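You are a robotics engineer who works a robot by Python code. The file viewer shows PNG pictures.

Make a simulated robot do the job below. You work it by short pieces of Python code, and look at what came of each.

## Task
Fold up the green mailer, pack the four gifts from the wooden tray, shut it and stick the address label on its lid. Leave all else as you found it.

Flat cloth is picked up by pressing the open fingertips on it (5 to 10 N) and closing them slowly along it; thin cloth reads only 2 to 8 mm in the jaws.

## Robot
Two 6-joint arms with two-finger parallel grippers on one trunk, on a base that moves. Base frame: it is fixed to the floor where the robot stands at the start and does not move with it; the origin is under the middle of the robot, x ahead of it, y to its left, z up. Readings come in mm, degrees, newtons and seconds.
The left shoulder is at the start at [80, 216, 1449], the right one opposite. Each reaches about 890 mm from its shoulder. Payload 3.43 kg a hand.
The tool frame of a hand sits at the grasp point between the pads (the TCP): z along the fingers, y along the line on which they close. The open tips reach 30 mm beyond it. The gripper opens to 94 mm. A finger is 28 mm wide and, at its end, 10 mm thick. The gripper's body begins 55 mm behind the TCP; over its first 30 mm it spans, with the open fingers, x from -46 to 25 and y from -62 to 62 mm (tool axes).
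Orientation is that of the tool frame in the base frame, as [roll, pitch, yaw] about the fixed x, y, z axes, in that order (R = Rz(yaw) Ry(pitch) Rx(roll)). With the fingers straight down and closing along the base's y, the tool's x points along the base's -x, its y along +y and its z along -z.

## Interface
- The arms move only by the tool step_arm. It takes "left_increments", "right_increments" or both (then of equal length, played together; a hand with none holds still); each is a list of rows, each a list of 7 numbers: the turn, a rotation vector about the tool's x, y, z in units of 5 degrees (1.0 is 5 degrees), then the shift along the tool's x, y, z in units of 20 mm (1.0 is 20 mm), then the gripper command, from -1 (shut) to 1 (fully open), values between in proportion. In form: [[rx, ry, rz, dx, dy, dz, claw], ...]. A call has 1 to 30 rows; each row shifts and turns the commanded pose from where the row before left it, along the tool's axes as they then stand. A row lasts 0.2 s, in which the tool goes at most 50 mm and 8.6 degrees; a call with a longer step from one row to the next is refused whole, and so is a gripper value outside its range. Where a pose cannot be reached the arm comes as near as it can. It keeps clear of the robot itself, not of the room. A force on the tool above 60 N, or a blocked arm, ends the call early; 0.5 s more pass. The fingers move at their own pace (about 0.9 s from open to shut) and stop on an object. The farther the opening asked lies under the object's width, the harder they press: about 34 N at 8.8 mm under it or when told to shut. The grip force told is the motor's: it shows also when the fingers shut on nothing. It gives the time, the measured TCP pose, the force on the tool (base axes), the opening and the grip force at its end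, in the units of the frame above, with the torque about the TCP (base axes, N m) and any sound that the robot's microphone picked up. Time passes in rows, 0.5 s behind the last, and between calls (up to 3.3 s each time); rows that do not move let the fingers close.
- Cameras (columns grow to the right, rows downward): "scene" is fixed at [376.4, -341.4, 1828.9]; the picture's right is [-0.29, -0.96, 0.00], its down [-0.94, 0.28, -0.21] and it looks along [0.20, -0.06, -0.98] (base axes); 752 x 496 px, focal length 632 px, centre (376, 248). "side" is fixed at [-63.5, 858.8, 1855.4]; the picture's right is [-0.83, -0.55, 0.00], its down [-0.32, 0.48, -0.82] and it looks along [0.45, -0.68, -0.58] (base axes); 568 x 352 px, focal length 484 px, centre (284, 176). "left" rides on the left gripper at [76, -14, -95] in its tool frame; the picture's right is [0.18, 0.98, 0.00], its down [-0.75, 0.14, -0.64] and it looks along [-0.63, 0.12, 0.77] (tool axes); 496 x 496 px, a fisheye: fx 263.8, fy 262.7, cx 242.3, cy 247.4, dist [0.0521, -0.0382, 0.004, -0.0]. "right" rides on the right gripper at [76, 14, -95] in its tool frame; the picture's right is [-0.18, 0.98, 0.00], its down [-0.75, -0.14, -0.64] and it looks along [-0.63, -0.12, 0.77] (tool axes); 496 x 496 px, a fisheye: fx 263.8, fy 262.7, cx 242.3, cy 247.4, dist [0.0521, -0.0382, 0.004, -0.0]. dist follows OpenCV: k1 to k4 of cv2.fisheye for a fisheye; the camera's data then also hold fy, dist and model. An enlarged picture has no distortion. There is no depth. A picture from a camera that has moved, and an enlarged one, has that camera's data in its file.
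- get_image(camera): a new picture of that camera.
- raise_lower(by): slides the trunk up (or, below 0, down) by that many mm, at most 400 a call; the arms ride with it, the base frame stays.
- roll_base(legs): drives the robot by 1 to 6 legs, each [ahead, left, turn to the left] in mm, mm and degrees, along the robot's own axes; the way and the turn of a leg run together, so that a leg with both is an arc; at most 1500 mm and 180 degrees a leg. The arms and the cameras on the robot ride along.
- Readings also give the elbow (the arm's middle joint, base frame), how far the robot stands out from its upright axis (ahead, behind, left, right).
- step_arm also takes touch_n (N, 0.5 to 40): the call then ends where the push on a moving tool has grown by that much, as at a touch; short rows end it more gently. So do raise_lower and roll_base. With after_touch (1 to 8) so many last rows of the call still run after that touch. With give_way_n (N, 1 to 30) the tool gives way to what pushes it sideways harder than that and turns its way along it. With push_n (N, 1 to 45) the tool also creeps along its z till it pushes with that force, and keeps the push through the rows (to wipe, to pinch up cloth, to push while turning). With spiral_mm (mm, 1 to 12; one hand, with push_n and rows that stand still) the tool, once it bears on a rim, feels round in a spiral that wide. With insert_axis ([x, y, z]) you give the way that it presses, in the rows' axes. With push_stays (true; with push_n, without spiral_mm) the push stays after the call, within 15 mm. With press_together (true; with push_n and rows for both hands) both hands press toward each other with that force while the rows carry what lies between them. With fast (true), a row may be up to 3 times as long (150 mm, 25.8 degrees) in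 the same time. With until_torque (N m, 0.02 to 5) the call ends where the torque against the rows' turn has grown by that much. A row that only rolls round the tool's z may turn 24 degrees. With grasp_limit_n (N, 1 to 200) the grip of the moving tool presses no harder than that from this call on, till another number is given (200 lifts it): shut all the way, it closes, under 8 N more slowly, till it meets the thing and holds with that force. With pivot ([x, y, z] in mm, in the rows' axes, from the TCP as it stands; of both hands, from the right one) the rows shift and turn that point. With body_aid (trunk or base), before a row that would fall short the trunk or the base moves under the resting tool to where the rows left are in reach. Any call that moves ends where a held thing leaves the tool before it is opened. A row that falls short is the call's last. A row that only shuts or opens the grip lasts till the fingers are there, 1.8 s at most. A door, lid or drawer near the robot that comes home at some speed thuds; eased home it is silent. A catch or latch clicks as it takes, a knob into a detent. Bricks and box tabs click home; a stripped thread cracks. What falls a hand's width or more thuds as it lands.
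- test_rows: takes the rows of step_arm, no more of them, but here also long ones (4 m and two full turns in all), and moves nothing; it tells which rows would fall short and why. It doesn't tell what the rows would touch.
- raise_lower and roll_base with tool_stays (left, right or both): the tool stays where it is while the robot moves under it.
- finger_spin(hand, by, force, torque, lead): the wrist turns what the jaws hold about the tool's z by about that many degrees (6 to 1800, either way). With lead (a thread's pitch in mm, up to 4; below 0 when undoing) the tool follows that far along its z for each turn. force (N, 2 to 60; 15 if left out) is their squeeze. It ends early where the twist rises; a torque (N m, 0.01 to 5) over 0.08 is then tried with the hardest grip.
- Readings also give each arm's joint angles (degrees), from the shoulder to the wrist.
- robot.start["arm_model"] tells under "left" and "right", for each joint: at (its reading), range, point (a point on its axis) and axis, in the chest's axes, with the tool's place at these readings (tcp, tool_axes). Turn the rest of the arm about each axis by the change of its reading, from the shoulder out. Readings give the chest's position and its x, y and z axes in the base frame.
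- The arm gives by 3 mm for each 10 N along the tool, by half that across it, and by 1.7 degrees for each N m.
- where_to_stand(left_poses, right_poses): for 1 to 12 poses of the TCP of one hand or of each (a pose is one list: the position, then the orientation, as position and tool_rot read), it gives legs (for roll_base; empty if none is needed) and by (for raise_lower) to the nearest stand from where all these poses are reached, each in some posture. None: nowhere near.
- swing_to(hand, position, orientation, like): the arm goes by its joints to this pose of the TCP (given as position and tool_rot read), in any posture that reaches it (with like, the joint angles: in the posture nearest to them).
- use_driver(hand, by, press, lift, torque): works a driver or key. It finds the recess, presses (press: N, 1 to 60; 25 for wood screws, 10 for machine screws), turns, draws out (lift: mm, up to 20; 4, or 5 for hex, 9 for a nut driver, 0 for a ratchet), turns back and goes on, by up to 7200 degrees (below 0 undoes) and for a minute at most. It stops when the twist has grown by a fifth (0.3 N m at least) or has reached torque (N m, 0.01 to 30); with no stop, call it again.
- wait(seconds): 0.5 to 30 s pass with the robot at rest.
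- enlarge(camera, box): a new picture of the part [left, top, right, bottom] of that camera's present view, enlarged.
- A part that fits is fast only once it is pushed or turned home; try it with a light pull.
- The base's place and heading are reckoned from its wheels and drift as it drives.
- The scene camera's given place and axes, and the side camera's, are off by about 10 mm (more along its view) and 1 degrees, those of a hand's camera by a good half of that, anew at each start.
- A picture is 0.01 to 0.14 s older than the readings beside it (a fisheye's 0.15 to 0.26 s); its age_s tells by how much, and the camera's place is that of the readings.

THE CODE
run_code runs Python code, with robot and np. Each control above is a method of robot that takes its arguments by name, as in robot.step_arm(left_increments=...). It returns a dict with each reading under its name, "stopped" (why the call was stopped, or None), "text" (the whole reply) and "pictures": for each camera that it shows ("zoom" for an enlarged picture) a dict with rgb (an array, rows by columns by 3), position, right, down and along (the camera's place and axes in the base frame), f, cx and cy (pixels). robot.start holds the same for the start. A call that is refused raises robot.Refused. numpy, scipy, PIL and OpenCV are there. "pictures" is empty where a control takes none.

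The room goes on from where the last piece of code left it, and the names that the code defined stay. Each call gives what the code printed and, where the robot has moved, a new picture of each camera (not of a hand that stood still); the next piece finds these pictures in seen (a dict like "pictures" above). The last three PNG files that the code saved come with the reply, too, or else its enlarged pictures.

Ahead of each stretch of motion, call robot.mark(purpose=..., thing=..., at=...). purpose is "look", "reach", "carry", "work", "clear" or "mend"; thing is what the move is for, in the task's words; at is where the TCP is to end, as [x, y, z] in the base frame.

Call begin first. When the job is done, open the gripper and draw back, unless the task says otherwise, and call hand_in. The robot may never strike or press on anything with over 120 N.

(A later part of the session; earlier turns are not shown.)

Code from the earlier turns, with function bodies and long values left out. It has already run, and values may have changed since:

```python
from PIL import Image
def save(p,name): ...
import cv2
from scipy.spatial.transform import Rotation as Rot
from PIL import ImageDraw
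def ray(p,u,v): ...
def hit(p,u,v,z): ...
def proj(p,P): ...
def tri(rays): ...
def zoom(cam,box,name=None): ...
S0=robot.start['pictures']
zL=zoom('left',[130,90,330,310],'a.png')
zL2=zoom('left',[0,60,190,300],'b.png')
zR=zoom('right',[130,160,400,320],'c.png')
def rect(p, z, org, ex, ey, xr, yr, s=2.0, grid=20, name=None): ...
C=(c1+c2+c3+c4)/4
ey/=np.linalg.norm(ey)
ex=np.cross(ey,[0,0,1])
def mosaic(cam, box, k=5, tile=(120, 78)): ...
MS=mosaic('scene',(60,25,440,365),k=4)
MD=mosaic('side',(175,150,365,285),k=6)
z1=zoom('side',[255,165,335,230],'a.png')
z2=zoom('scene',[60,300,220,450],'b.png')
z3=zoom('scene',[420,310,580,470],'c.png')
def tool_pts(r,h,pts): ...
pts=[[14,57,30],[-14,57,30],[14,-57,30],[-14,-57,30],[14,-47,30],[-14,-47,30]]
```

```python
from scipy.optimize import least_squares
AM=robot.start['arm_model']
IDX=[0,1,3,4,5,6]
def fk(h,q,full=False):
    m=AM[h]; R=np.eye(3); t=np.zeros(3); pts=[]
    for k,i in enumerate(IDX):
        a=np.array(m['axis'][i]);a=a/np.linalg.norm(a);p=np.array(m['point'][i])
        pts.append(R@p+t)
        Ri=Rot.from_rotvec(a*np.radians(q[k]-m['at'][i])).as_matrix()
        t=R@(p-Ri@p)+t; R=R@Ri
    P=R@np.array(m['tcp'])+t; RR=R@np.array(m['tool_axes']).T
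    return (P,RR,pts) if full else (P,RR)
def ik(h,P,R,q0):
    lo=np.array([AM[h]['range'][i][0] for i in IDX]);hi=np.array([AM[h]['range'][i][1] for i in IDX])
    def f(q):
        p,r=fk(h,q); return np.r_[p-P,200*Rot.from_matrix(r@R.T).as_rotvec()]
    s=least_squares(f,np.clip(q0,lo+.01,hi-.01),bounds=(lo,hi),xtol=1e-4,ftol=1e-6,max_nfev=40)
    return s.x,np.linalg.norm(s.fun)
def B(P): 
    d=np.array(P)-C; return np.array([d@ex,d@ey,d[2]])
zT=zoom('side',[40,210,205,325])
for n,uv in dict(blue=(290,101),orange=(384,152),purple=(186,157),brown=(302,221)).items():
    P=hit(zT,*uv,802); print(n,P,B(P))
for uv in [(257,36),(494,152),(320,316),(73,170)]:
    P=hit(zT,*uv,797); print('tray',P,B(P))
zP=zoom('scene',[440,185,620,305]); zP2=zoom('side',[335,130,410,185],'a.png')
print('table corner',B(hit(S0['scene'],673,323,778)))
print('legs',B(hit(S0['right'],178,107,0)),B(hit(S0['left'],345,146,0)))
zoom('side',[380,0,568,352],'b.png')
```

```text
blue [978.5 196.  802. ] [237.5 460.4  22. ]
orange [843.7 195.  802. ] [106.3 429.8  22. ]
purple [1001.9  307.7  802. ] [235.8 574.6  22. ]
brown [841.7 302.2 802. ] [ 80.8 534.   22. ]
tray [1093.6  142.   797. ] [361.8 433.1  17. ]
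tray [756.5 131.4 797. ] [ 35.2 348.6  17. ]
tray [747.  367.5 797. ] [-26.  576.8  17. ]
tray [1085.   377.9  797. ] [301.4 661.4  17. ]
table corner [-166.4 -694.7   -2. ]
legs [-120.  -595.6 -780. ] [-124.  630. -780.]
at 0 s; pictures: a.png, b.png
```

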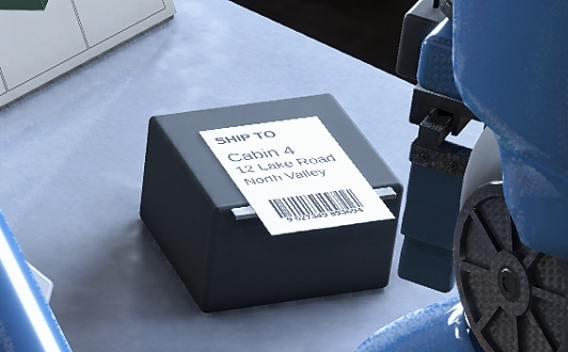

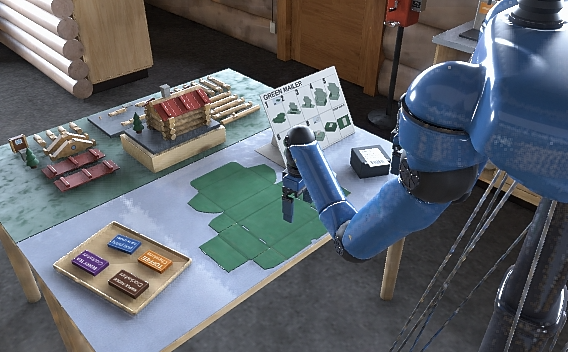

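```python
for a,b in [((327,117),(200,131)),((512,203),(319,117)),((206,383),(272,235)),((394,472),(396,218)),((304,38),(151,116)),((586,163),(331,94))]:
    P,e=tri([ray(zP,*a),ray(zP2,*b)]); print(P,B(P),np.round(e,1))
for z in (200,300,400):
    print(z,hit(S0['right'],345,12,z),hit(S0['right'],425,38,z),hit(S0['left'],320,18,z),hit(S0['right'],400,45,z))
print(tri([ray(S0['right'],345,12),ray(S0['left'],320,18)]),tri([ray(S0['right'],425,38),ray(S0['left'],320,18)]))
# reach map for vertical tool
Rd=np.diag([-1.,1,-1])
for dz in (-250,-300,-350,-400):
    ok=[]
    for x in range(150,760,20):
        q,e=ik('left',np.array([x,216,dz-205.]),Rd,[0,20,90,0,-100,0])
        if e<1: ok.append(x-80)
    print(dz,ok[0],ok[-1])
```

```text
[ 569.5 -635.7  852. ] [  21.6 -440.9   72. ] [2.1 2.1]
[ 516.8 -692.9  850.5] [ -17.2 -508.3   70.5] [2. 2.]
[ 484.4 -557.   851.8] [ -78.7 -382.8   71.8] [2.3 2.3]
[ 431.9 -613.7  851.5] [-117.4 -449.7   71.5] [2.2 2.2]
[ 603.2 -638.3  849.6] [  55.1 -436.    69.6] [2.6 2.6]
[ 523.9 -727.1  847.2] [  -2.7 -540.1   67.2] [1.9 1.9]
200 [ 135.8 -129.5  200. ] [200.5 169.2 200. ] [204.  133.3 200. ] [240.5  58.5 200. ]
300 [ 151.5 -168.3  300. ] [208.9  96.5 300. ] [227.  110.7 300. ] [244.3  -1.6 300. ]
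400 [ 167.3 -207.1  400. ] [217.3  23.8 400. ] [249.9  88.1 400. ] [248.2 -61.8 400. ]
(array([ -118.8,   460.3, -1292.3]), [np.float64(21.261404080748125), np.float64(21.26140408074808)]) (array([211.8, 121.5, 261.4]), [np.float64(6.423656424220461), np.float64(6.423656424220421)])
-250 110 630
-300 70 610
-350 70 570
-400 70 550
at 0 s; pictures: none, as the robot has not moved
```

```python
C0=C.copy();ex0=ex.copy();ey0=ey.copy()
robot.mark(purpose='reach',thing='green mailer',at=[700,-270,1020])
r=robot.roll_base(legs=[[243,-82,-12.8]])
print(r['text'])
```

```text
time_s: 2.9
left_position: [704.7, -277.3, 1021.3]
left_tool_rot: [-179.9, 0.0, 167.2]
left_force: [0.1, 0.2, 0.5]
left_wrist_torque: [0.0, -0.02, -0.01]
left_opening: 94.1
left_grasp_force: 0.0
left_joint angles: [-33.8, 25.0, 0.0, 87.9, 0.0, -112.9, 33.8]
left_elbow: [493.8, -55.3, 1135.5]
right_position: [473.6, -663.2, 985.1]
right_tool_rot: [180.0, 0.0, 167.1]
right_force: [-0.3, -0.7, -0.6]
right_wrist_torque: [0.03, 0.0, 0.01]
right_opening: 93.8
right_grasp_force: 0.0
right_joint angles: [45.0, 6.7, 0.0, 107.7, 0.0, -114.4, -45.0]
right_elbow: [311.2, -404.6, 1091.0]
trunk travel left (down, up): [-780.0, 60.0]
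robot x, y, heading: [238.6, -110.4, -12.7]
stands out: [543.0, 391.0, 352.0, 549.0]
chest position: [239.3, -109.8, 1448.2]
chest axes: [[0.9748, -0.223, 0.0004], [0.223, 0.9748, -0.0005], [-0.0003, 0.0006, 1.0]]
at 3 s; pictures: scene, right, left, side
```

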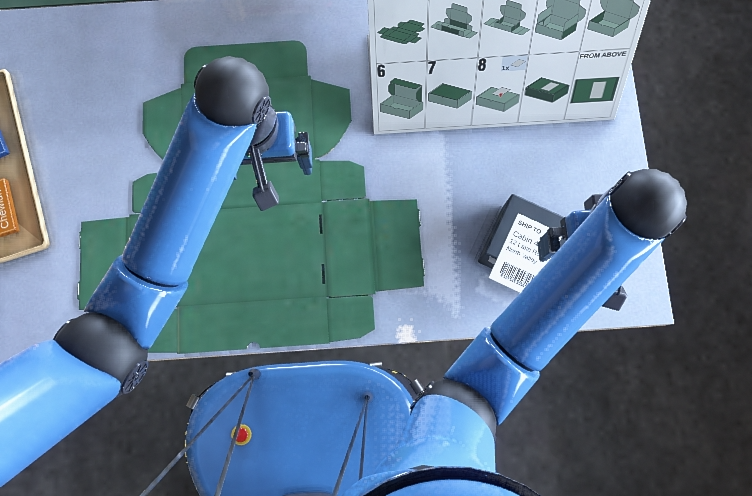

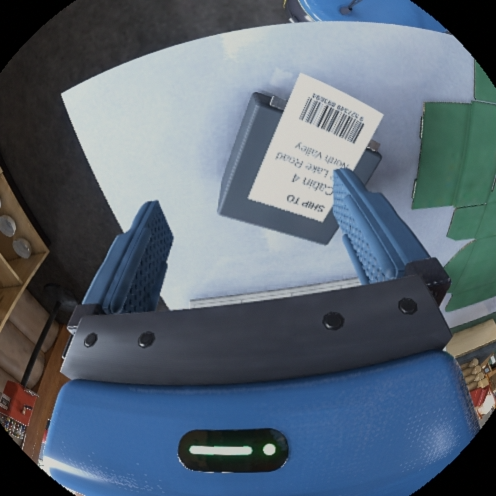

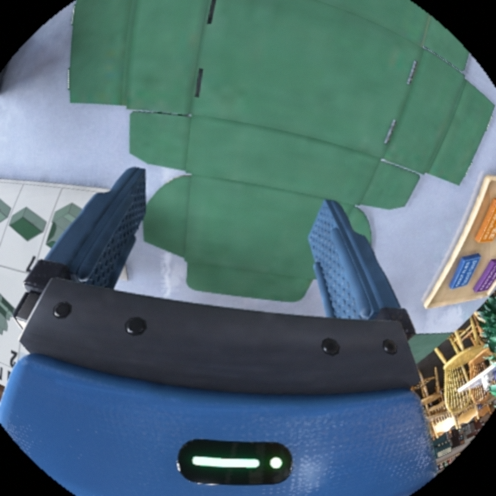

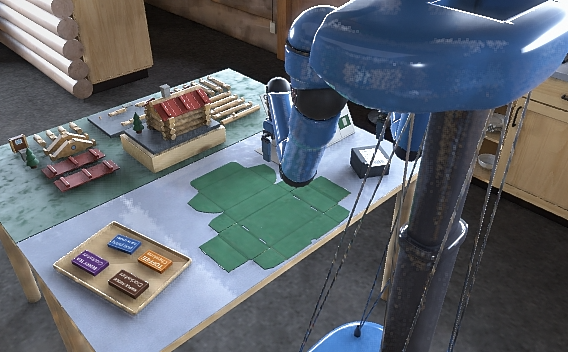

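```python
r1=r; S1=dict(seen)
mp={'inF':((85,788),(1427,698)),'inN':((75,1139),(1456,1046)),'outF':((279,758),(1236,695)),'outN':((274,1143),(1262,1076)),
'ear1':((290,628),(1216,566)),'ear2':((349,596),(1157,543)),'ear3':((289,744),(1223,683)),'df1':((331,311),(1158,257)),'df2':((331,434),(1166,380)),'lid':((485,236),(1003,203)),
'slotB1':((477,796),(1042,758)),'slotB2':((477,873),(1045,835)),'slotF1':((477,995),(1052,956)),'slotF2':((478,1075),(1055,1035)),'bw':((468,575),(1037,538)),'bc':((470,747),(1047,708)),'fc':((471,1127),(1067,1087))}
for k,(a,b) in mp.items(): print(k,B(hit(MS,*a,780))[:2],B(hit(MS,*b,780))[:2])
for uv in [(1259,1218),(1203,1251),(1075,1273),(600,1307),(740,74),(496,170),(990,150),(1240,850),(1245,850),(1258,850),(277,950),(262,950),(463,950),(1060,890)]: print(uv,B(hit(MS,*uv,780))[:2])
def undist(p,k=2,name=None):
    im=cv2.resize(p['rgb'],None,fx=k,fy=k,interpolation=cv2.INTER_CUBIC)
    if name: Image.fromarray(im).save(name)
    return im
undist(S1['left'],2,'a.png');undist(S1['right'],2,'b.png')
zF1=zoom('scene',[230,90,350,215],'c.png')
print(proj(zF1,tool_pts(r1,'left',pts)))
```

```text
inF [ 75.5 288.3] [  75.2 -288.3]
inN [-75.5 288.2] [ -76.8 -287.8]
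outF [ 83.  205.6] [  82.3 -206.2]
outN [-83.  205.7] [ -83.8 -205.8]
ear1 [141.3 201.5] [ 141.4 -201.5]
ear2 [154.1 176.1] [ 153.7 -176.4]
ear3 [ 88.9 201.4] [  88.1 -201. ]
df1 [288.6 184.9] [ 288.8 -185.1]
df2 [230.  184.5] [ 229.6 -185.1]
lid [320.2 116.1] [ 320. -117.]
slotB1 [ 60.2 120.9] [  60.  -121.2]
slotB2 [ 26.3 121. ] [  26.  -120.7]
slotF1 [-26.4 121.3] [ -26.7 -121. ]
slotF2 [-60.4 121. ] [ -60.4 -120.4]
bw [160.1 124.3] [ 159.7 -124.2]
bc [ 82.1 123.8] [  82.2 -124.5]
fc [-82. 124.] [ -82.7 -124.3]
(1259, 1218) [-142.6 -200.5]
(1203, 1251) [-154.5 -176.5]
(1075, 1273) [-159.7 -123.4]
(600, 1307) [-159.9   71.5]
(740, 74) [392.3  -0.4]
(496, 170) [352.3 111. ]
(990, 150) [ 346.5 -112.4]
(1240, 850) [  13.6 -203.2]
(1245, 850) [  13.5 -205.4]
(1258, 850) [  13.1 -210.9]
(277, 950) [ -1.2 205.4]
(262, 950) [ -0.7 211.8]
(463, 950) [ -6.7 127.1]
(1060, 890) [   1.6 -125.8]
[[111.9 355.8]
 [110.5 280.1]
 [437.5 334.3]
 [433.9 258.9]
 [409.  336.2]
 [405.6 260.7]]
at 3 s; pictures: a.png, b.png, c.png
```

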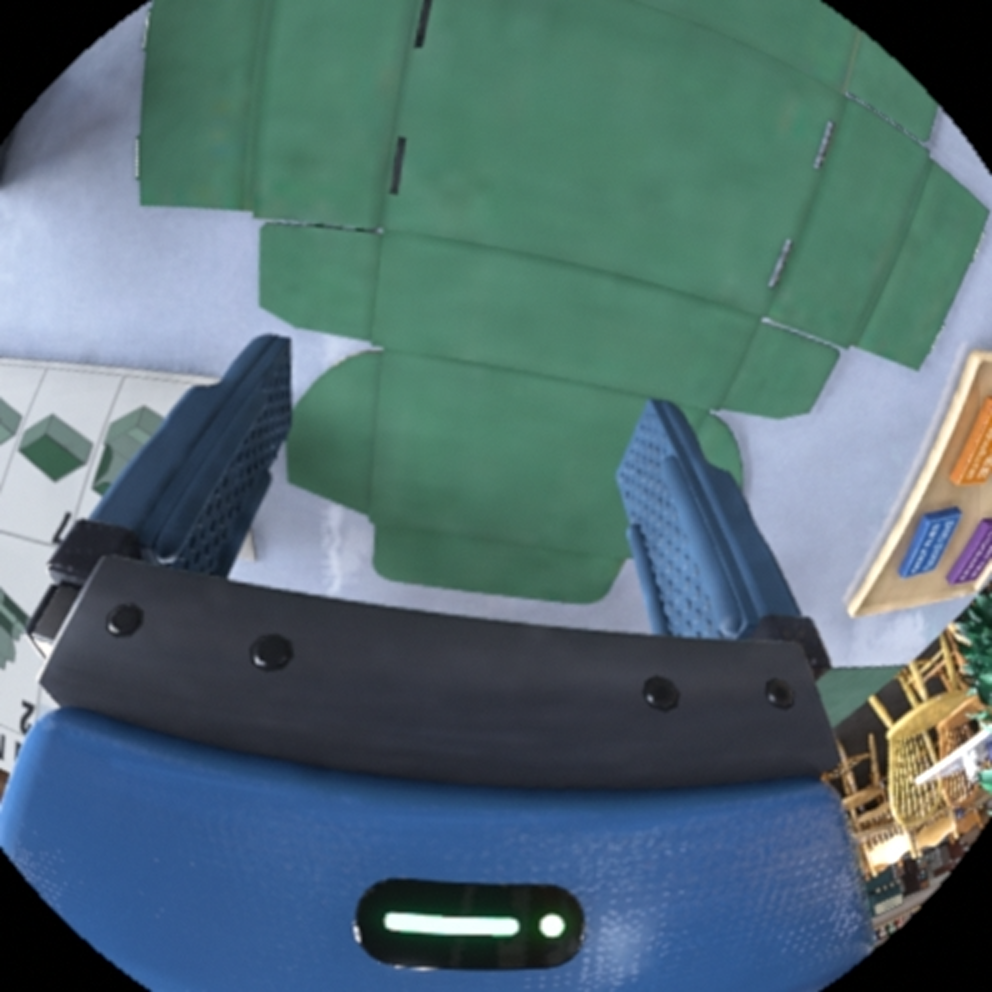

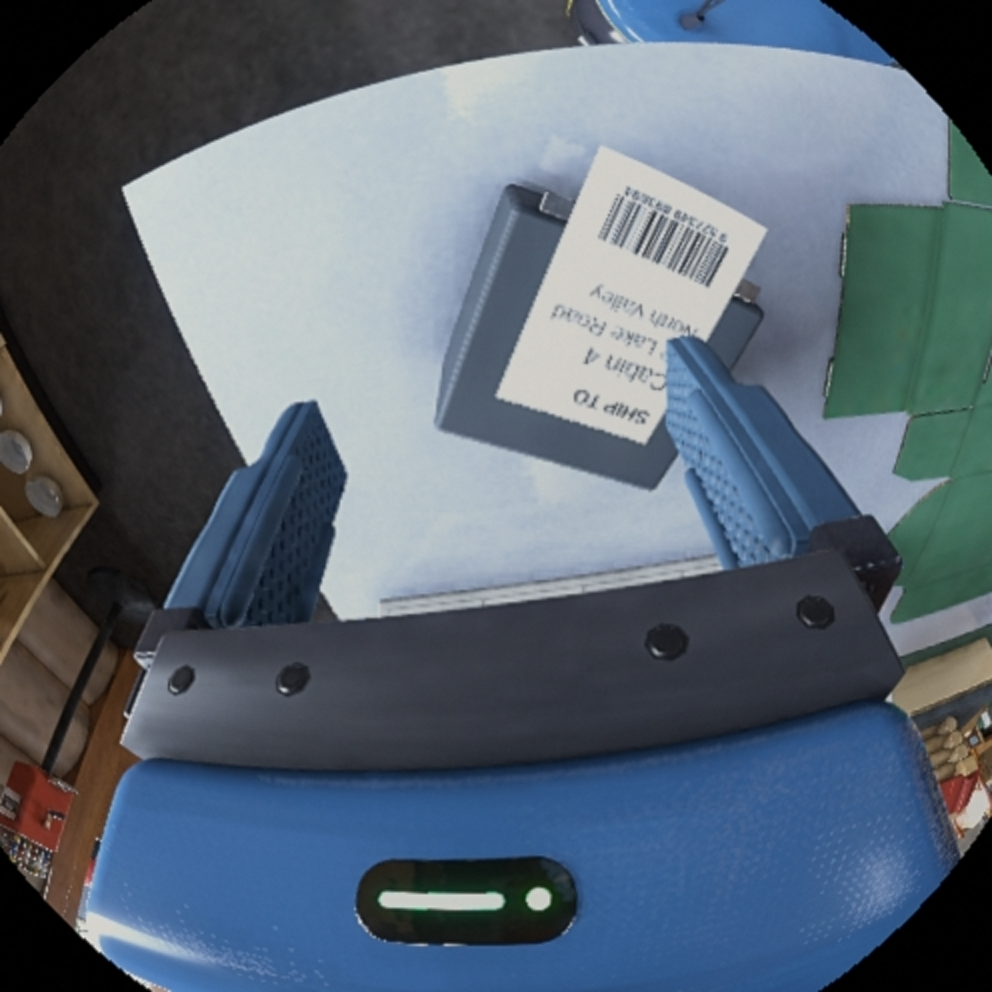

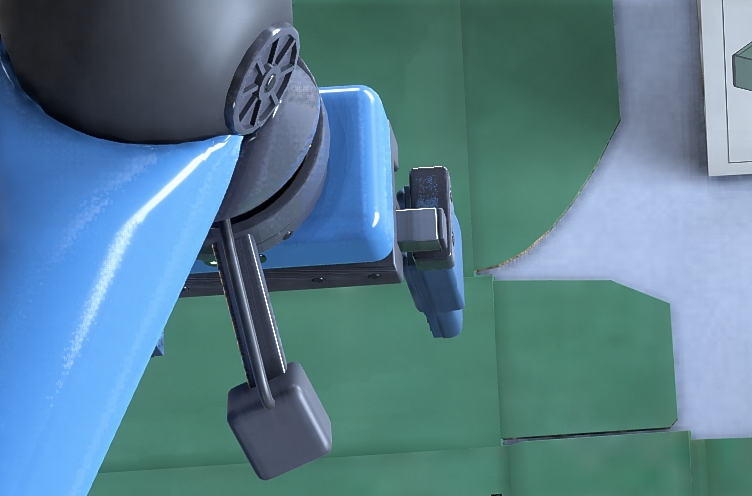

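```python
def Rof(r,h): return Rot.from_euler('xyz',r[h+'_tool_rot'],degrees=True).as_matrix()
def corr(p,d):
    # d: rotation (deg, camera axes), shift (mm, camera axes)
    q=dict(p); M=np.stack([p['right'],p['down'],p['along']],1).astype(float)
    U,_,Vt=np.linalg.svd(M); M=U@Vt
    q['position']=np.array(p['position'])+M@np.array(d[3:6])
    M=M@Rot.from_rotvec(np.radians(d[:3])).as_matrix()
    q['right'],q['down'],q['along']=M.T
    return q
def bl(pose,uv,z,s=1):
    x,y,a=pose; c,sn=np.cos(np.radians(a)),np.sin(np.radians(a)); uv=np.atleast_2d(np.array(uv,float))*s
    return np.stack([x+c*uv[:,0]-sn*uv[:,1],y+sn*uv[:,0]+c*uv[:,1],z+(uv[:,2] if uv.shape[1]>2 else 0*uv[:,0])],1)
MOD={'inF':(75.7,288.2),'inN':(-75.7,288.2),'outF':(83,205.8),'outN':(-83,205.8),'ear1':(141.8,201.3),'ear2':(154.1,176.3),'ear3':(88.5,201.3),'df1':(289,185),'df2':(230,185),'lid':(320.3,116.5),'slotB1':(60.2,121),'slotB2':(26.3,121),'slotF1':(-26.3,121),'slotF2':(-60.2,121),'bw':(160,124.2),'bc':(82.2,124.2),'fc':(-82.2,124.2)}
def m(k,s): return (MOD[k][0],s*MOD[k][1])
OBS=[] # (cam, pic, frame, kind, pt, uv, sigma)
for k,(a,b) in mp.items():
    OBS.append(('scene',MS,0,'b',m(k,1),a,1.5)); OBS.append(('scene',MS,0,'b',m(k,-1),b,1.5))
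for pt,uv in [(m('inF',1),(141,583)),(m('inN',1),(320,731)),(m('ear1',1),(200,449)),(m('df1',1),(74,320)),(m('df1',-1),(536,82)),(m('inN',-1),(1058,257)),(m('slotB1',1),(405,453)),(m('slotB2',1),(441,481)),(m('slotF1',1),(507,529)),(m('slotF2',1),(546,558)),(m('lid',-1),(428,103)),((-141.8,201.3),(537,714))]:
    OBS.append(('side',MD,0,'b',pt,uv,2))
for pt,uv in [(m('slotB1',1),(189,394)),(m('slotB2',1),(199,368)),(m('slotF1',1),(222,318)),(m('slotF2',1),(237,284)),(m('ear1',1),(243,471)),(m('inF',1),(354,456)),((-141.8,201.3),(396,228)),((-154.1,176.3),(373,195))]:
    OBS.append(('left',zL,0,'b',pt,uv,1.5))
for pt,uv in [(m('inN',-1),(112,278)),(m('inF',-1),(161,382)),((-141.8,-201.3),(182,249)),(m('slotF1',-1),(270,368)),(m('slotF2',-1),(267,348))]:
    OBS.append(('left',zL2,0,'b',pt,uv,1.5))
OBS.append(('right',zR,0,'b',m('inN',-1),(277,246),1.5))
for pt,uv in [(m('inF',-1),(140,205)),(m('slotB1',-1),(395,193)),(m('slotB2',-1),(402,138)),(m('slotF1',-1),(419,47)),(m('ear1',-1),(260,305)),(m('df1',-1),(288,481)),(m('slotB1',1),(773,286)),(m('slotB2',1),(789,240)),(m('slotF1',1),(818,167)),(m('slotF2',1),(831,122)),(m('inF',1),(918,370)),(m('inN',1),(989,210)),(m('ear1',1),(812,411)),(m('ear2',1),(780,418))]:
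    OBS.append(('left',S1['left'],1,'b',pt,np.array(uv)/2,0.8))
for pt,uv in [(m('inN',-1),(849,205)),(m('inF',-1),(823,417)),(m('ear1',-1),(893,470))]:
    OBS.append(('right',S1['right'],1,'b',pt,np.array(uv)/2,0.8))
for pt,uv in [([14,-47,30],(290,338)),([-14,-47,30],(291,412)),([14,47,30],(651,399)),([-14,47,30],(616,474))]:
    OBS.append(('left',S1['left'],1,'w',tool_pts(r1,'left',[pt])[0],np.array(uv)/2,1.5))
for pt,uv in [([14,-47,30],(317,402)),([-14,-47,30],(347,473)),([14,47,30],(668,341)),([-14,47,30],(665,415))]:
    OBS.append(('right',S1['right'],1,'w',tool_pts(r1,'right',[pt])[0],np.array(uv)/2,1.5))
st=robot.start
for cam,pic,h,rr,fr,pt,uv in [('side',z1,'left',st,0,[-14,57,30],(220,297)),('side',z1,'left',st,0,[14,57,30],(266,315)),('scene',z2,'left',st,0,[14,-57,30],(565,190)),('scene',z2,'left',st,0,[-14,-57,30],(551,122)),('scene',z3,'right',st,0,[14,57,30],(228,254)),('scene',z3,'right',st,0,[-14,57,30],(208,190)),('scene',zF1,'left',r1,1,[14,-57,30],(462,337))]:
    OBS.append((cam,pic,fr,'w',tool_pts(rr,h,[pt])[0],uv,4))
# free points (label corners, table corner)
FREE={'l1':[569.5,-635.7,852],'l2':[516.8,-692.9,850.5],'l3':[484.4,-557,851.8],'l4':[431.9,-613.7,851.5]}
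for k,a,b,c in [('l1',(327,117),(200,131),(646,443)),('l2',(512,203),(319,117),(497,398)),('l3',(206,383),(272,235),(767,230)),('l4',(394,472),(396,218),(601,146))]:
    OBS.append(('scene',zP,0,'f',k,a,2));OBS.append(('side',zP2,0,'f',k,b,2));OBS.append(('right',S1['right'],1,'f',k,np.array(c)/2,.8))
CAMS=['scene','side','left','right']
def to0(P,dr):
    # odometry frame 1 -> world frame 0
    c,s=np.cos(np.radians(dr[2])),np.sin(np.radians(dr[2])); P=np.atleast_2d(P); o=np.array([238.6,-110.4,0]); q=P-o
    return np.stack([c*q[:,0]-s*q[:,1]+dr[0],s*q[:,0]+c*q[:,1]+dr[1],q[:,2]],1)+o
def to1(P,dr):
    c,s=np.cos(np.radians(-dr[2])),np.sin(np.radians(-dr[2])); P=np.atleast_2d(P); o=np.array([238.6,-110.4,0]); q=P-o-np.array([dr[0],dr[1],0])
    return np.stack([c*q[:,0]-s*q[:,1],s*q[:,0]+c*q[:,1],q[:,2]],1)+o
ZOBS=[]
def res(x,show=False):
    D={c:x[6*i:6*i+6] for i,c in enumerate(CAMS)}; pose=x[24:27]; z=x[27]; s=x[28]; dr=x[29:32]; F=dict(zip(FREE,x[32:].reshape(-1,3)))
    out=[]
    for cam,pic,fr,kind,pt,uv,sg in OBS:
        if kind=='b': P=bl(pose,pt,z,s)
        elif kind=='f': P=F[pt]
        else: P=pt if fr==0 else to0(pt,dr)
        if cam in('left','right') and fr==1: P=to1(P,dr)
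        e=(proj(corr(pic,D[cam]),P)[0]-np.array(uv))/sg; out+=list(e)
        if show and np.abs(e).max()>2: print(cam,fr,kind,pt,e)
    for c in CAMS: out+=list(D[c]/(np.array([.7,.7,.7,7,7,12]) if c in('scene','side') else np.array([.5,.5,.5,4,4,6])))
    out+=list(dr/np.array([5,5,.6]))+[(z-a)/.3 for a in ZOBS]
    return np.array(out)
x0=np.r_[np.zeros(24),645,-201,-12.7,785,1,0,0,0,np.array(list(FREE.values())).ravel()]
def solve(x0):
    global CAL,POSE,ZB,SC,DR,X
    s=least_squares(res,x0,x_scale='jac'); X=s.x; res(X,True)
    sd=np.sqrt(np.diag(np.linalg.inv(s.jac.T@s.jac)))
    CAL={c:X[6*i:6*i+6] for i,c in enumerate(CAMS)}; POSE=X[24:27];ZB=X[27];SC=X[28];DR=X[29:32]
    with np.printoptions(precision=2):
        print(CAL); print('pose',POSE,sd[24:27],'z',ZB,sd[27],'scale',SC,sd[28],'drift',DR,sd[29:32]); print(X[32:].reshape(-1,3)); print('rms',np.sqrt(np.mean(s.fun**2)))
solve(x0)
```

```text
left 1 w [ 707.9 -326.3  991.4] [1.1 4. ]
right 1 w [ 497.7 -620.5  955.1] [0.1 3.4]
{'scene': array([-0.05, -0.31, -0.25, -6.07,  0.7 , -7.22]), 'side': array([ 0.28, -0.05, -0.35,  2.62, -0.74, -1.85]), 'left': array([-0.4 , -0.03, -0.48,  6.56,  2.56,  6.73]), 'right': array([-0.67, -0.07,  0.54, -3.89,  1.88,  4.59])}
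pose [ 640.92 -190.13  -12.53] [0.88 0.65 0.14] z 801.7833002990672 1.1538602516281014 scale 0.9868939259693862 0.002245115464709205 drift [-0.56  2.27  0.16] [0.82 1.01 0.11]
[[ 565.19 -618.8   876.52]
 [ 513.93 -674.75  876.47]
 [ 481.65 -542.56  875.46]
 [ 430.3  -598.39  875.61]]
rms 0.6948677414529709
at 3 s; pictures: none, as the robot has not moved
```

```python
OBS=[o for o in OBS if not(o[3]=='w' and o[0] in('left','right') and tuple(np.round(np.array(o[5])*2)) in [(291,412),(665,415)])]
solve(X)
class Fr:
    def __init__(s,o,yaw):
        s.o=np.array(o,float); s.yaw=yaw; s.M=Rot.from_euler('z',yaw,degrees=True).as_matrix()
    def P(s,p): return s.o+np.array(p,float)@s.M.T
    def R(s,R): return s.M@R
    def iP(s,P): return (np.array(P,float)-s.o)@s.M
    def iR(s,R): return s.M.T@R
def frame_from_fit():
    o=to1([POSE[0],POSE[1],ZB-3],DR)[0]; return Fr(o,POSE[2]-DR[2])
F=frame_from_fit(); print(F.o,F.yaw)
def rot(ax,deg):
    a={'u':[1,0,0],'v':[0,1,0],'w':[0,0,1]}[ax] if isinstance(ax,str) else np.array(ax)/np.linalg.norm(ax)
    return Rot.from_rotvec(np.array(a,float)*np.radians(deg)).as_matrix()
def down(yaw): return rot('w',yaw)@Rd
LAST=r1
CMD={h:[np.array(r1[h+'_position'],float),Rof(r1,h),94.] for h in('left','right')}
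def sync(h,r=None):
    r=r or LAST; CMD[h][0]=np.array(r[h+'_position'],float); CMD[h][1]=Rof(r,h)
def cur(h): return (F.iP(CMD[h][0]),F.iR(CMD[h][1]),CMD[h][2])
def meas(h,r=None):
    r=r or LAST; return F.iP(r[h+'_position']),F.iR(Rof(r,h))
def interp(a,b,t):
    rv=Rot.from_matrix(a[1].T@b[1]).as_rotvec()
    return (np.array(a[0],float)*(1-t)+np.array(b[0],float)*t,a[1]@Rot.from_rotvec(rv*t).as_matrix(),a[2]*(1-t)+b[2]*t)
def path(start,wps,v=35,w=7.5,smooth=3,n=None):
    # wps: (P,R,g[,v]); None keeps the last value. Returns one pose for each row.
    pts=[start];T=[0.]
    for wp in wps:
        a=pts[-1]; b=tuple(a[i] if wp[i] is None else wp[i] for i in range(3)); vv=wp[3] if len(wp)>3 else v
        d=np.linalg.norm(np.array(b[0])-np.array(a[0])); an=np.degrees(Rot.from_matrix(a[1].T@b[1]).magnitude())
        T.append(T[-1]+max(d/vv,an/w,abs(b[2]-a[2])/22,1e-6)); pts.append(b)
    N=int(np.ceil(T[-1]-1e-6)); 
    if n: N=max(N,n-smooth+1)
    N=max(N,1); out=[]
    for t in np.arange(1,N+1)*T[-1]/N:
        i=min(np.searchsorted(T,t-1e-9),len(T)-1); i=max(i,1); out.append(interp(pts[i-1],pts[i],min(1,(t-T[i-1])/(T[i]-T[i-1]))))
    if smooth>1:
        L=[start]*(smooth-1)+out+[out[-1]]*(smooth-1); o2=[]
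        for i in range(len(L)-smooth+1):
            W=L[i:i+smooth]
            o2.append((np.mean([np.array(p[0],float) for p in W],0),Rot.from_matrix(np.array([p[1] for p in W])).mean().as_matrix(),np.mean([p[2] for p in W])))
        out=o2
    return out
def torows(h,poses,start=None):
    a=start or cur(h); rows=[]
    for b in poses:
        rv=np.degrees(Rot.from_matrix(a[1].T@b[1]).as_rotvec())/5; d=a[1].T@(np.array(b[0],float)-a[0])/20
        rows.append([float(x) for x in (*rv,*d,np.clip(b[2]/47-1,-1,1))]); a=(np.array(b[0],float),b[1],b[2])
    return rows
def show(r,hs=('left','right')):
    for h in hs:
        P,R=meas(h,r); c=cur(h)
        print(h,'P',P,'err',P-c[0],'ang %.1f'%np.degrees(Rot.from_matrix(R.T@c[1]).magnitude()),'F',np.array(r[h+'_force'])@F.M,'T',np.round(np.array(r[h+'_wrist_torque'])@F.M*100),'open',r[h+'_opening'],r[h+'_grasp_force'],'q',np.round(r[h+'_joint angles'])[IDX].astype(int))
    extra=[l for l in r['text'].split('\n') if not l.startswith(('left_','right_','time_s','trunk travel','robot x','stands out','chest'))]
    print('  t',r['time_s'],'chest z',r['chest position'][2],'stopped:',r['stopped'],extra)
def go(left=None,right=None,quiet=False,**kw):
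    global LAST
    T={h:list(p) for h,p in(('left',left),('right',right)) if p}
    N=max(len(p) for p in T.values())
    for h in T: T[h]+=[T[h][-1]]*(N-len(T[h]))
    k=int(np.ceil(N/30)); cuts=[int(round(i*N/k)) for i in range(k+1)]
    for i,j in zip(cuts,cuts[1:]):
        r=robot.step_arm(**{h+'_increments':torows(h,T[h][i:j]) for h in T},**kw); LAST=r
        for h in T:
            e=T[h][j-1]; CMD[h]=[F.P(e[0]),F.R(e[1]),e[2]]
        if r['stopped']:
            for h in T: sync(h,r)
            break
    if not quiet: show(r)
    return r
def test(left=None,right=None):
    T={h:list(p) for h,p in(('left',left),('right',right)) if p}
    N=max(len(p) for p in T.values())
    for h in T: T[h]+=[T[h][-1]]*(N-len(T[h]))
    idx=np.unique(np.linspace(0,N-1,min(N,30)).round().astype(int))
    print(N,'rows;',robot.test_rows(**{h+'_increments':torows(h,[T[h][i] for i in idx]) for h in T})['text'])
def check(h,poses,chest_z=None,q0=None,every=3,stand=None):
    q=np.array(LAST[h+'_joint angles'])[IDX] if q0 is None else q0
    cp=np.array(LAST['chest position'],float); cM=np.array(LAST['chest axes']).T
    if chest_z: cp[2]=chest_z
    if stand is not None: cp=cp+F.M@np.array([stand[0],stand[1],0.])
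    for i,p in enumerate(poses):
        q,e=ik(h,cM.T@(F.P(p[0])-cp),cM.T@F.R(p[1]),q)
        if i%every==0 or i==len(poses)-1 or e>3:
            _,_,pp=fk(h,q,True)
            print(i,np.round(p[0]),'q',np.round(q),'e %.0f'%e,'elbow',np.round(F.iP(cp+cM@pp[2])),'wrist',np.round(F.iP(cp+cM@pp[4])))
    return q
def mark(purpose,thing,p): robot.mark(purpose=purpose,thing=thing,at=[float(x) for x in F.P(p)])
def tcp(Pc,R,pt): return np.array(Pc,float)-R@np.array(pt,float)
# front wall: right hand, closing along u, tool +y towards the robot
RF=lambda al: rot('v',-al)@down(90)
print(RF(4))
Lp=path(cur('left'),[([30,62,30+3+22],down(0),94)],n=18)
Rp=path(cur('right'),[([-120,-200,150],down(55),94),(tcp([-163,-80,22],RF(4),[0,47,30]),RF(4),94)])
test(Lp,Rp); check('right',Rp); check('left',Lp,every=8)
```

```text
{'scene': array([-0.09, -0.28, -0.2 , -6.22,  0.44, -6.9 ]), 'side': array([ 0.26, -0.01, -0.34,  1.78, -0.75, -1.65]), 'left': array([-0.48, -0.04, -0.41,  6.26,  1.39,  6.76]), 'right': array([-0.73, -0.1 ,  0.45, -3.78,  0.86,  4.67])}
pose [ 640.58 -190.42  -12.58] [0.91 0.66 0.14] z 801.1116660331573 1.2556288682944805 scale 0.9869546093983864 0.0023033170619266696 drift [-0.55  1.94  0.17] [0.83 1.03 0.11]
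[[ 564.52 -618.99  876.05]
 [ 513.26 -674.9   876.11]
 [ 481.05 -542.83  874.77]
 [ 429.72 -598.66  874.95]]
rms 0.5744388631894362
[ 640.9 -193.5  798.1] -12.744892613423188
[[-0.  -1.   0.1]
 [-1.   0.   0. ]
 [-0.  -0.1 -1. ]]
18 rows; every row is in reach
0 [ -62. -484.  186.] q [  44.    5.  109.   -0. -114.  -46.] e 0 elbow [-280. -272.  293.] wrist [ -62. -484.  391.]
3 [ -80. -398.  175.] q [  35.   -6.  119.    0. -114.  -53.] e 0 elbow [-330. -223.  286.] wrist [ -79. -397.  380.]
6 [ -99. -300.  163.] q [  18.  -16.  127.    0. -110.  -55.] e 0 elbow [-394. -202.  292.] wrist [ -99. -300.  368.]
9 [-117. -205.  146.] q [  -5.  -22.  128.   -0. -105.  -50.] e 0 elbow [-433. -231.  301.] wrist [-118. -205.  351.]
12 [-119. -129.   94.] q [-25. -21. 118.  -1. -95. -51.] e 0 elbow [-417. -263.  299.] wrist [-127. -128.  299.]
15 [-118.  -80.   55.] q [-36. -17. 108.  -2. -87. -54.] e 0 elbow [-390. -266.  294.] wrist [-133.  -80.  260.]
0 [ 80. -65. 220.] q [ -34.   25.   88.    0. -113.   34.] e 0 elbow [-176.  106.  336.] wrist [ 80. -64. 425.]
8 [ 55.  -3. 139.] q [ -29.   14.   90.    0. -103.   29.] e 0 elbow [-223.  150.  307.] wrist [ 55.  -3. 344.]
16 [31. 59. 59.] q [-22.   6.  86.  -0. -91.  22.] e 0 elbow [-263.  181.  293.] wrist [ 31.  59. 263.]
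17 [30. 62. 55.] q [-22.   5.  85.  -0. -91.  22.] e 0 elbow [-264.  182.  293.] wrist [ 30.  62. 260.]
at 3 s; pictures: scene, side
```

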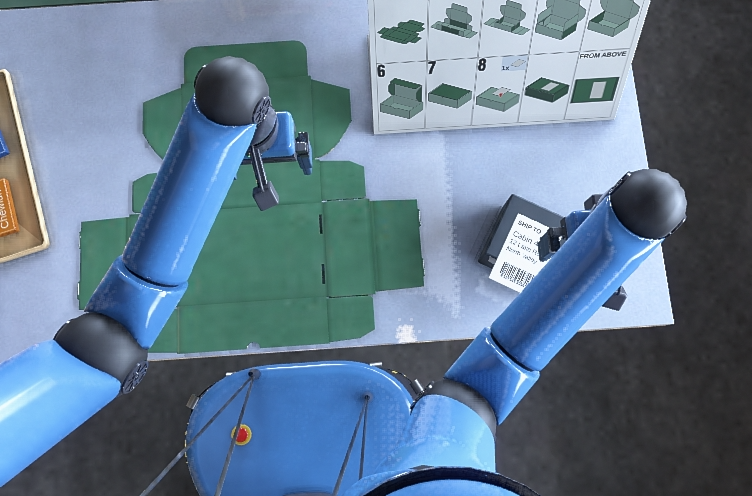

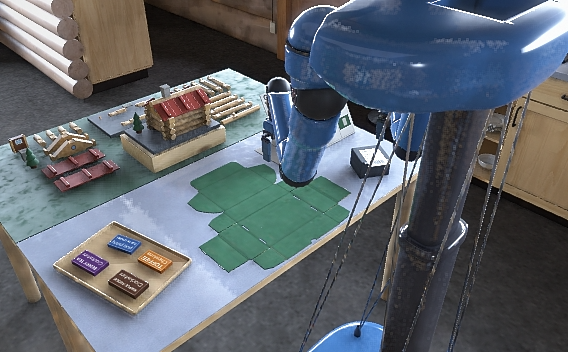

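```python
mark('reach','green mailer',Rp[-1][0])
r2=go(Lp,Rp)
```

```text
left P [29.4 64.5 54. ] err [-0.6  2.5 -1. ] ang 0.2 F [-0.3 -0.2 -0.1] T [3. 3. 2.] open 94.1 0.0 q [-22   5  86   0 -91  22]
right P [-119.9  -80.2   57.5] err [-1.6 -0.2  2.3] ang 0.1 F [-0.5  0.5 -0.5] T [-2. -1.  1.] open 93.8 0.0 q [-36 -18 108  -2 -88 -54]
  t 6.9 chest z 1448.0 stopped: None ["left joints allow a turn about the tool's z of: [190.0, -150.0]", "right joints allow a turn about the tool's z of: [220.0, -110.0]"]
at 7 s; pictures: scene, right, left, side
```

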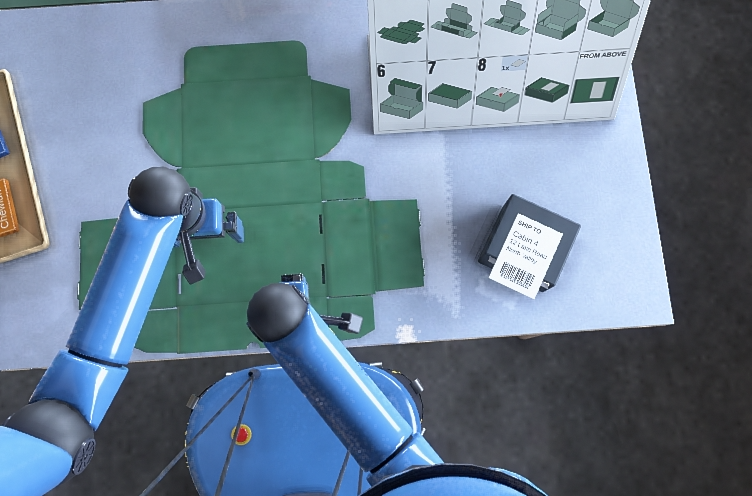

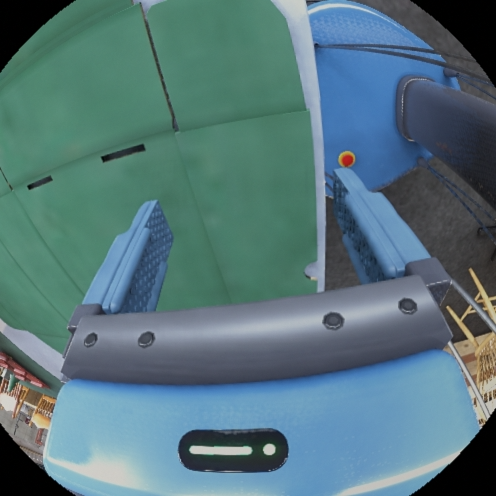

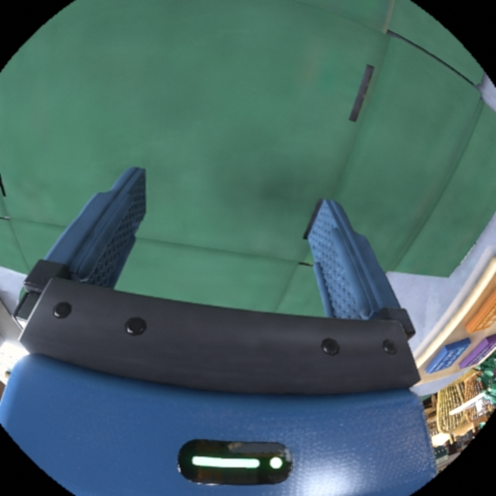

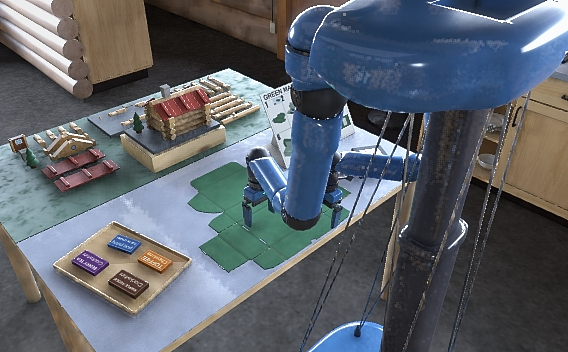

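```python
S2=dict(seen)
def half():
    return [(-160,0),(-160,124.2),(-158,124.2),(-154.1,176.3),(-141.8,201.3),(-88.5,201.3),(-85,198),(-85,124.2),(-83,127),(-83,205.8),(-79,205.8),(-75.7,288.2),(75.7,288.2),(79,205.8),(83,205.8),(83,127),(85,124.2),(85,198),(88.5,201.3),(141.8,201.3),(154.1,176.3),(158,124.2),(160,124.2),(162,116.5),(168,136),(182,153),(205,171),(230,185),(289,185),(313,116.5),(320.3,116.5),(320.3,111.5),(375,111.5),(392.3,94),(392.3,0)]
def flat_lines():
    L=[]
    for s in(1,-1):
        L.append([(a*SC,s*b*SC,3) for a,b in half()])
        for u0,u1 in((26.3,60.2),(-26.3,-60.2)): L.append([(u0*SC,s*121*SC,3),(u1*SC,s*121*SC,3)])
    return L
def W(cam,P):
    P=np.atleast_2d(P); return to0(P,DR) if cam in('scene','side') else P
def cp(cam,pic=None): return corr(pic or seen[cam],CAL[cam])
def pj(cam,pic,p): return proj(corr(pic,CAL[cam]),W(cam,F.P(np.atleast_2d(p))))
def bray(cam,pic,u,v):
    o,d=ray(corr(pic,CAL[cam]),u,v); a=np.array([o,o+d*100])
    if cam in('scene','side'): a=to1(a,DR)
    a=F.iP(a); return a[0],(a[1]-a[0])/100
def bhit(cam,pic,u,v,w,ax=2):
    o,d=bray(cam,pic,u,v); return o+d*(w-o[ax])/d[ax]
def overlay(cam,pic,lines,name,k=2,col=(255,0,0)):
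    im=Image.fromarray(cv2.resize(pic['rgb'],None,fx=k,fy=k,interpolation=cv2.INTER_CUBIC)); d=ImageDraw.Draw(im)
    for L in lines:
        L=np.array(L,float); P=np.concatenate([np.linspace(a,b,12) for a,b in zip(L,L[1:])])
        c=corr(pic,CAL[cam]); ok=((W(cam,F.P(P))-c['position'])@c['along'])>5
        uv=pj(cam,pic,P)*k
        for i in range(len(P)-1):
            if ok[i] and ok[i+1]: d.line([*uv[i],*uv[i+1]],fill=col,width=1)
    im.save(name)
overlay('right',S2['right'],flat_lines(),'a.png');overlay('left',S2['left'],flat_lines(),'b.png')
```

```text
at 7 s; pictures: a.png, b.png
```

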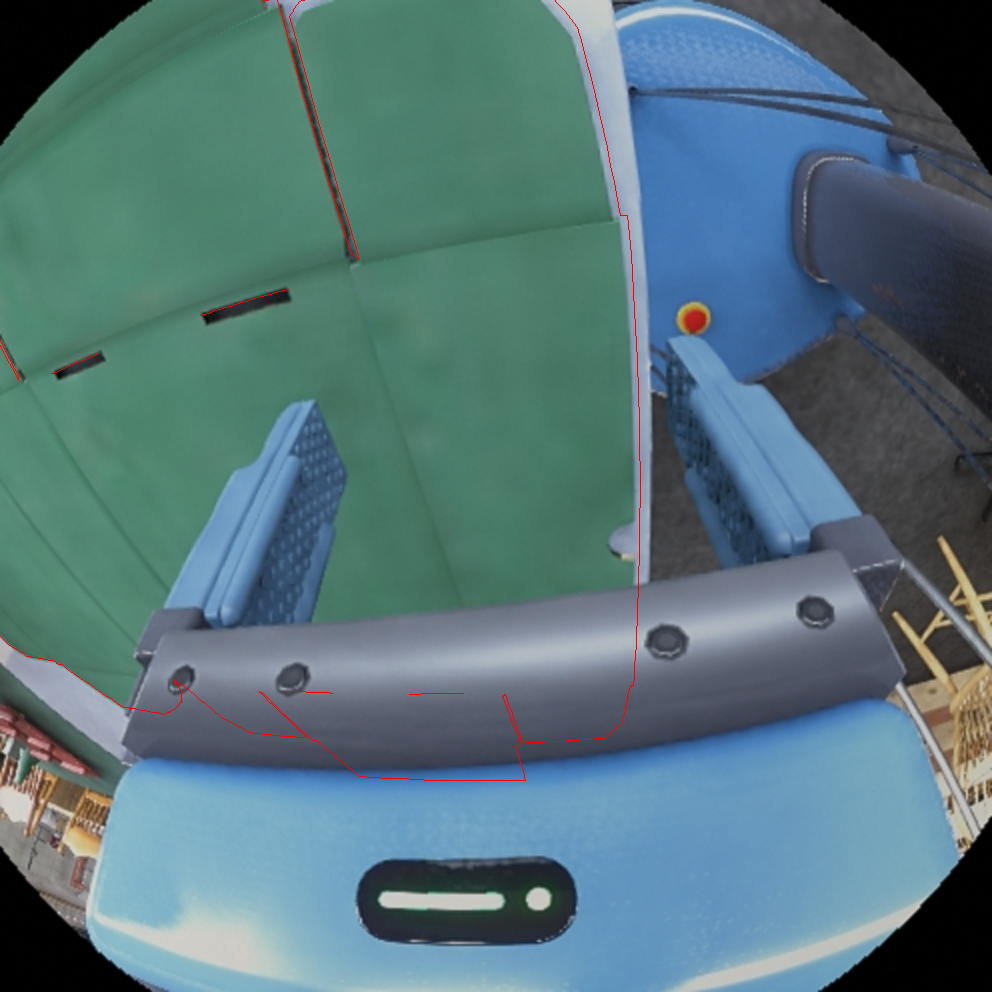

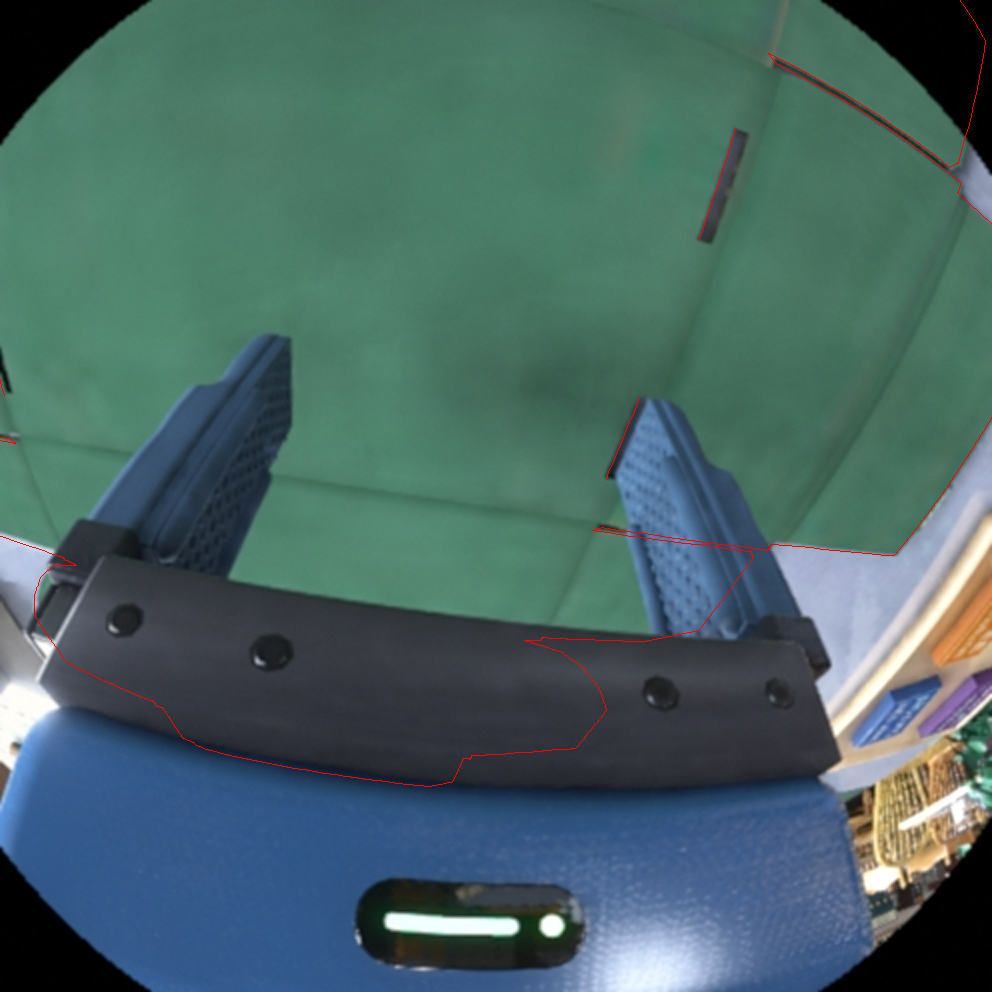

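```python
for pt,uv in [(m('slotF2',-1),(289,295)),(m('slotF1',-1),(205,319)),(m('slotB2',-1),(103,356)),(m('slotB1',-1),(57,375)),((-160,-124.2),(619,222))]:
    OBS.append(('right',S2['right'],1,'b',pt,np.array(uv)/2,1.0))
for pt,uv in [(m('slotF2',1),(741,131)),(m('slotF1',1),(704,242)),(m('inF',1),(896,554)),(m('slotB1',-1),(7,392))]:
    OBS.append(('left',S2['left'],1,'b',pt,np.array(uv)/2,1.0))
solve(X); F=frame_from_fit(); print(F.o,F.yaw)
sync('left');sync('right')
mark('reach','green mailer',[30,62,33])
c=cur('left')
r=go(left=path(c,[([30,62,25],down(0),94)],v=4,smooth=1),touch_n=5)
```

```text
right 1 w [ 470.4 -614.3  955.1] [-2.2  0. ]
{'scene': array([-0.04, -0.3 , -0.16, -5.88,  0.77, -7.38]), 'side': array([ 0.22, -0.02, -0.34,  0.95, -1.52, -5.56]), 'left': array([-0.51,  0.04, -0.29,  6.01,  1.48,  7.86]), 'right': array([-0.69, -0.44,  0.42, -2.18,  0.92,  3.35])}
pose [ 641.83 -190.11  -12.61] [0.75 0.6  0.12] z 799.5465211239098 0.9165679391948559 scale 0.9892645258978483 0.0015920010817300828 drift [-0.53  0.69  0.21] [0.6  0.82 0.1 ]
[[ 565.18 -619.41  875.34]
 [ 513.83 -675.56  875.17]
 [ 481.44 -542.85  874.32]
 [ 429.89 -598.71  874.46]]
rms 0.6199859262296675
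[ 642.1 -192.3  796.5] -12.825162229301041
left P [29.4 60.8 36.5] err [0. 0. 0.] ang 0.0 F [0.9 0.2 1. ] T [4. 2. 0.] open 94.1 0.0 q [-22   6  81   0 -87  22]
right P [-120.8  -81.9   59.2] err [-0.2 -0.1  0.1] ang 0.1 F [-0.3 -0.3 -0.6] T [-1. -1. -4.] open 93.8 0.1 q [-36 -18 108  -2 -88 -54]
  t 8.8 chest z 1448.0 stopped: stopped in row 7 (left hand): the force on the tool changed by as much as was asked; the commanded pose now lies on the row's line, as far along as the tool got ["left joints allow a turn about the tool's z of: [190.0, -150.0]", "stopped in row 7 (left hand): the force on the tool changed by as much as was asked; the commanded pose now lies on the row's line, as far along as the tool got"]
at 9 s; pictures: scene, left, side
```

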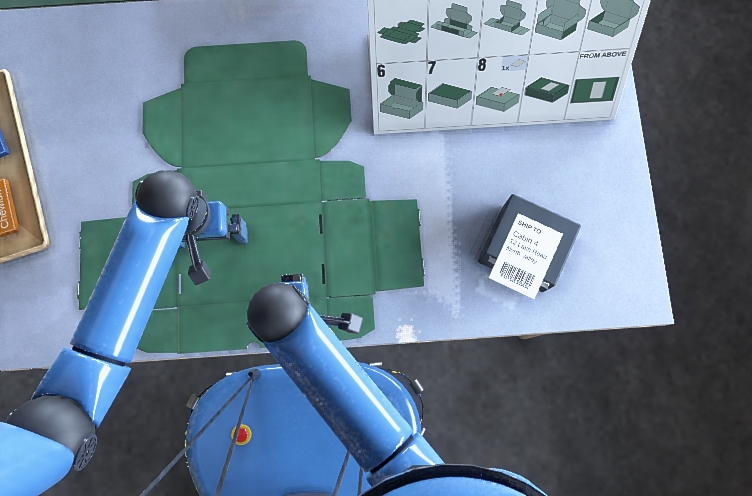

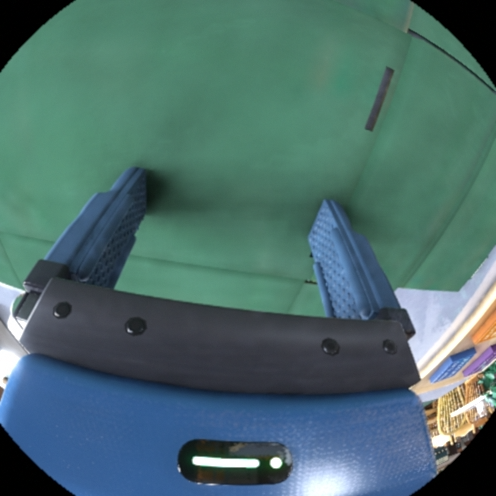

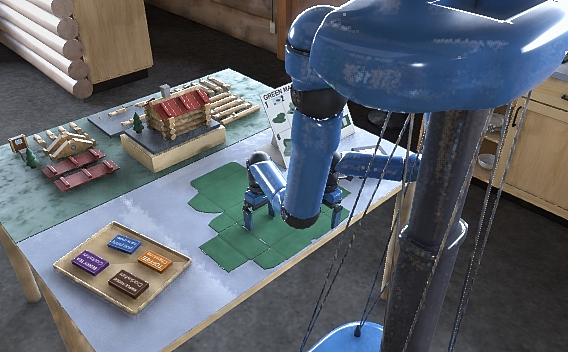

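```python
ZOBS[:]=[802.5]
solve(X); F=frame_from_fit(); F.o[2]=800; print(F.o,F.yaw)
mark('work','green mailer',[30,62,33])
r=go(left=[cur('left')]*3,push_n=15,push_stays=True)
Lfront=160*SC
Rp=path(cur('right'),[(tcp([-Lfront-3,-80,8],RF(4),[0,47,30]),RF(4),94,6),(tcp([-Lfront-3,-80,-2.5],RF(4),[0,47,30]),RF(4),94,2)],smooth=1)
mark('reach','green mailer',Rp[-1][0])
r=go(right=Rp,touch_n=3)
P,R=meas('right'); print('pad tip',P+R@np.array([0,47,30]))
zoom('right',[280,130,400,250],'a.png')
```

```text
left 1 w [ 680.6 -320.1  991.4] [ 2.1 -0.8]
right 1 w [ 470.4 -614.3  955.1] [-3.2 -0.3]
left 1 b (60.2, -121) [-1.  2.]
{'scene': array([-0.06, -0.31, -0.21, -5.83,  0.71, -7.77]), 'side': array([ 0.3 , -0.01, -0.35,  1.6 , -0.64, -2.73]), 'left': array([-0.53,  0.07, -0.33,  5.63,  1.88,  5.79]), 'right': array([-0.79, -0.41,  0.38, -2.03,  1.44,  1.53])}
pose [ 640.72 -190.15  -12.56] [0.65 0.6  0.12] z 802.2195368788118 0.2853682513069808 scale 0.9870039466259961 0.0014068592447799239 drift [-0.58  1.12  0.22] [0.6 0.8 0.1]
[[ 564.62 -618.57  877.71]
 [ 513.42 -674.66  877.5 ]
 [ 480.99 -542.27  876.53]
 [ 429.58 -598.05  876.7 ]]
rms 0.6479319832290755
[ 641.  -192.8  800. ] -12.784355841343388
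left P [30.4 61.5 32.9] err [ 0.   0.  -0.1] ang 0.1 F [-2.1  2.6 15.8] T [ 2. 11.  0.] open 94.1 0.1 q [-22   6  81   0 -87  22]
right P [-120.7  -81.7   56.3] err [-1.  -0.7  0.7] ang 0.1 F [ 0.3 -0.  -0.1] T [-0. -4.  0.] open 93.8 0.1 q [-36 -18 108  -2 -88 -54]
  t 9.5 chest z 1448.7 stopped: None ["left joints allow a turn about the tool's z of: [190.0, -150.0]"]
left P [30.4 61.5 32.9] err [ 0.   0.  -0.1] ang 0.0 F [-1.5  2.4 13.9] T [ 5. 12. -2.] open 94.1 0.0 q [-22   6  81   0 -87  22]
right P [-116.1  -81.7   34. ] err [0. 0. 0.] ang 0.0 F [-0.2  0.8  0.1] T [-3.  0. -3.] open 93.8 0.1 q [-36 -17 104  -2 -84 -54]
  t 11.9 chest z 1448.4 stopped: stopped in row 8 (right hand): the force on the tool changed by as much as was asked; the commanded pose now lies on the row's line, as far along as the tool got ["right joints allow a turn about the tool's z of: [220.0, -110.0]", "stopped in row 8 (right hand): the force on the tool changed by as much as was asked; the commanded pose now lies on the row's line, as far along as the tool got"]
pad tip [-160.8  -81.7    0.7]
at 12 s; pictures: scene, right, side, a.png
```

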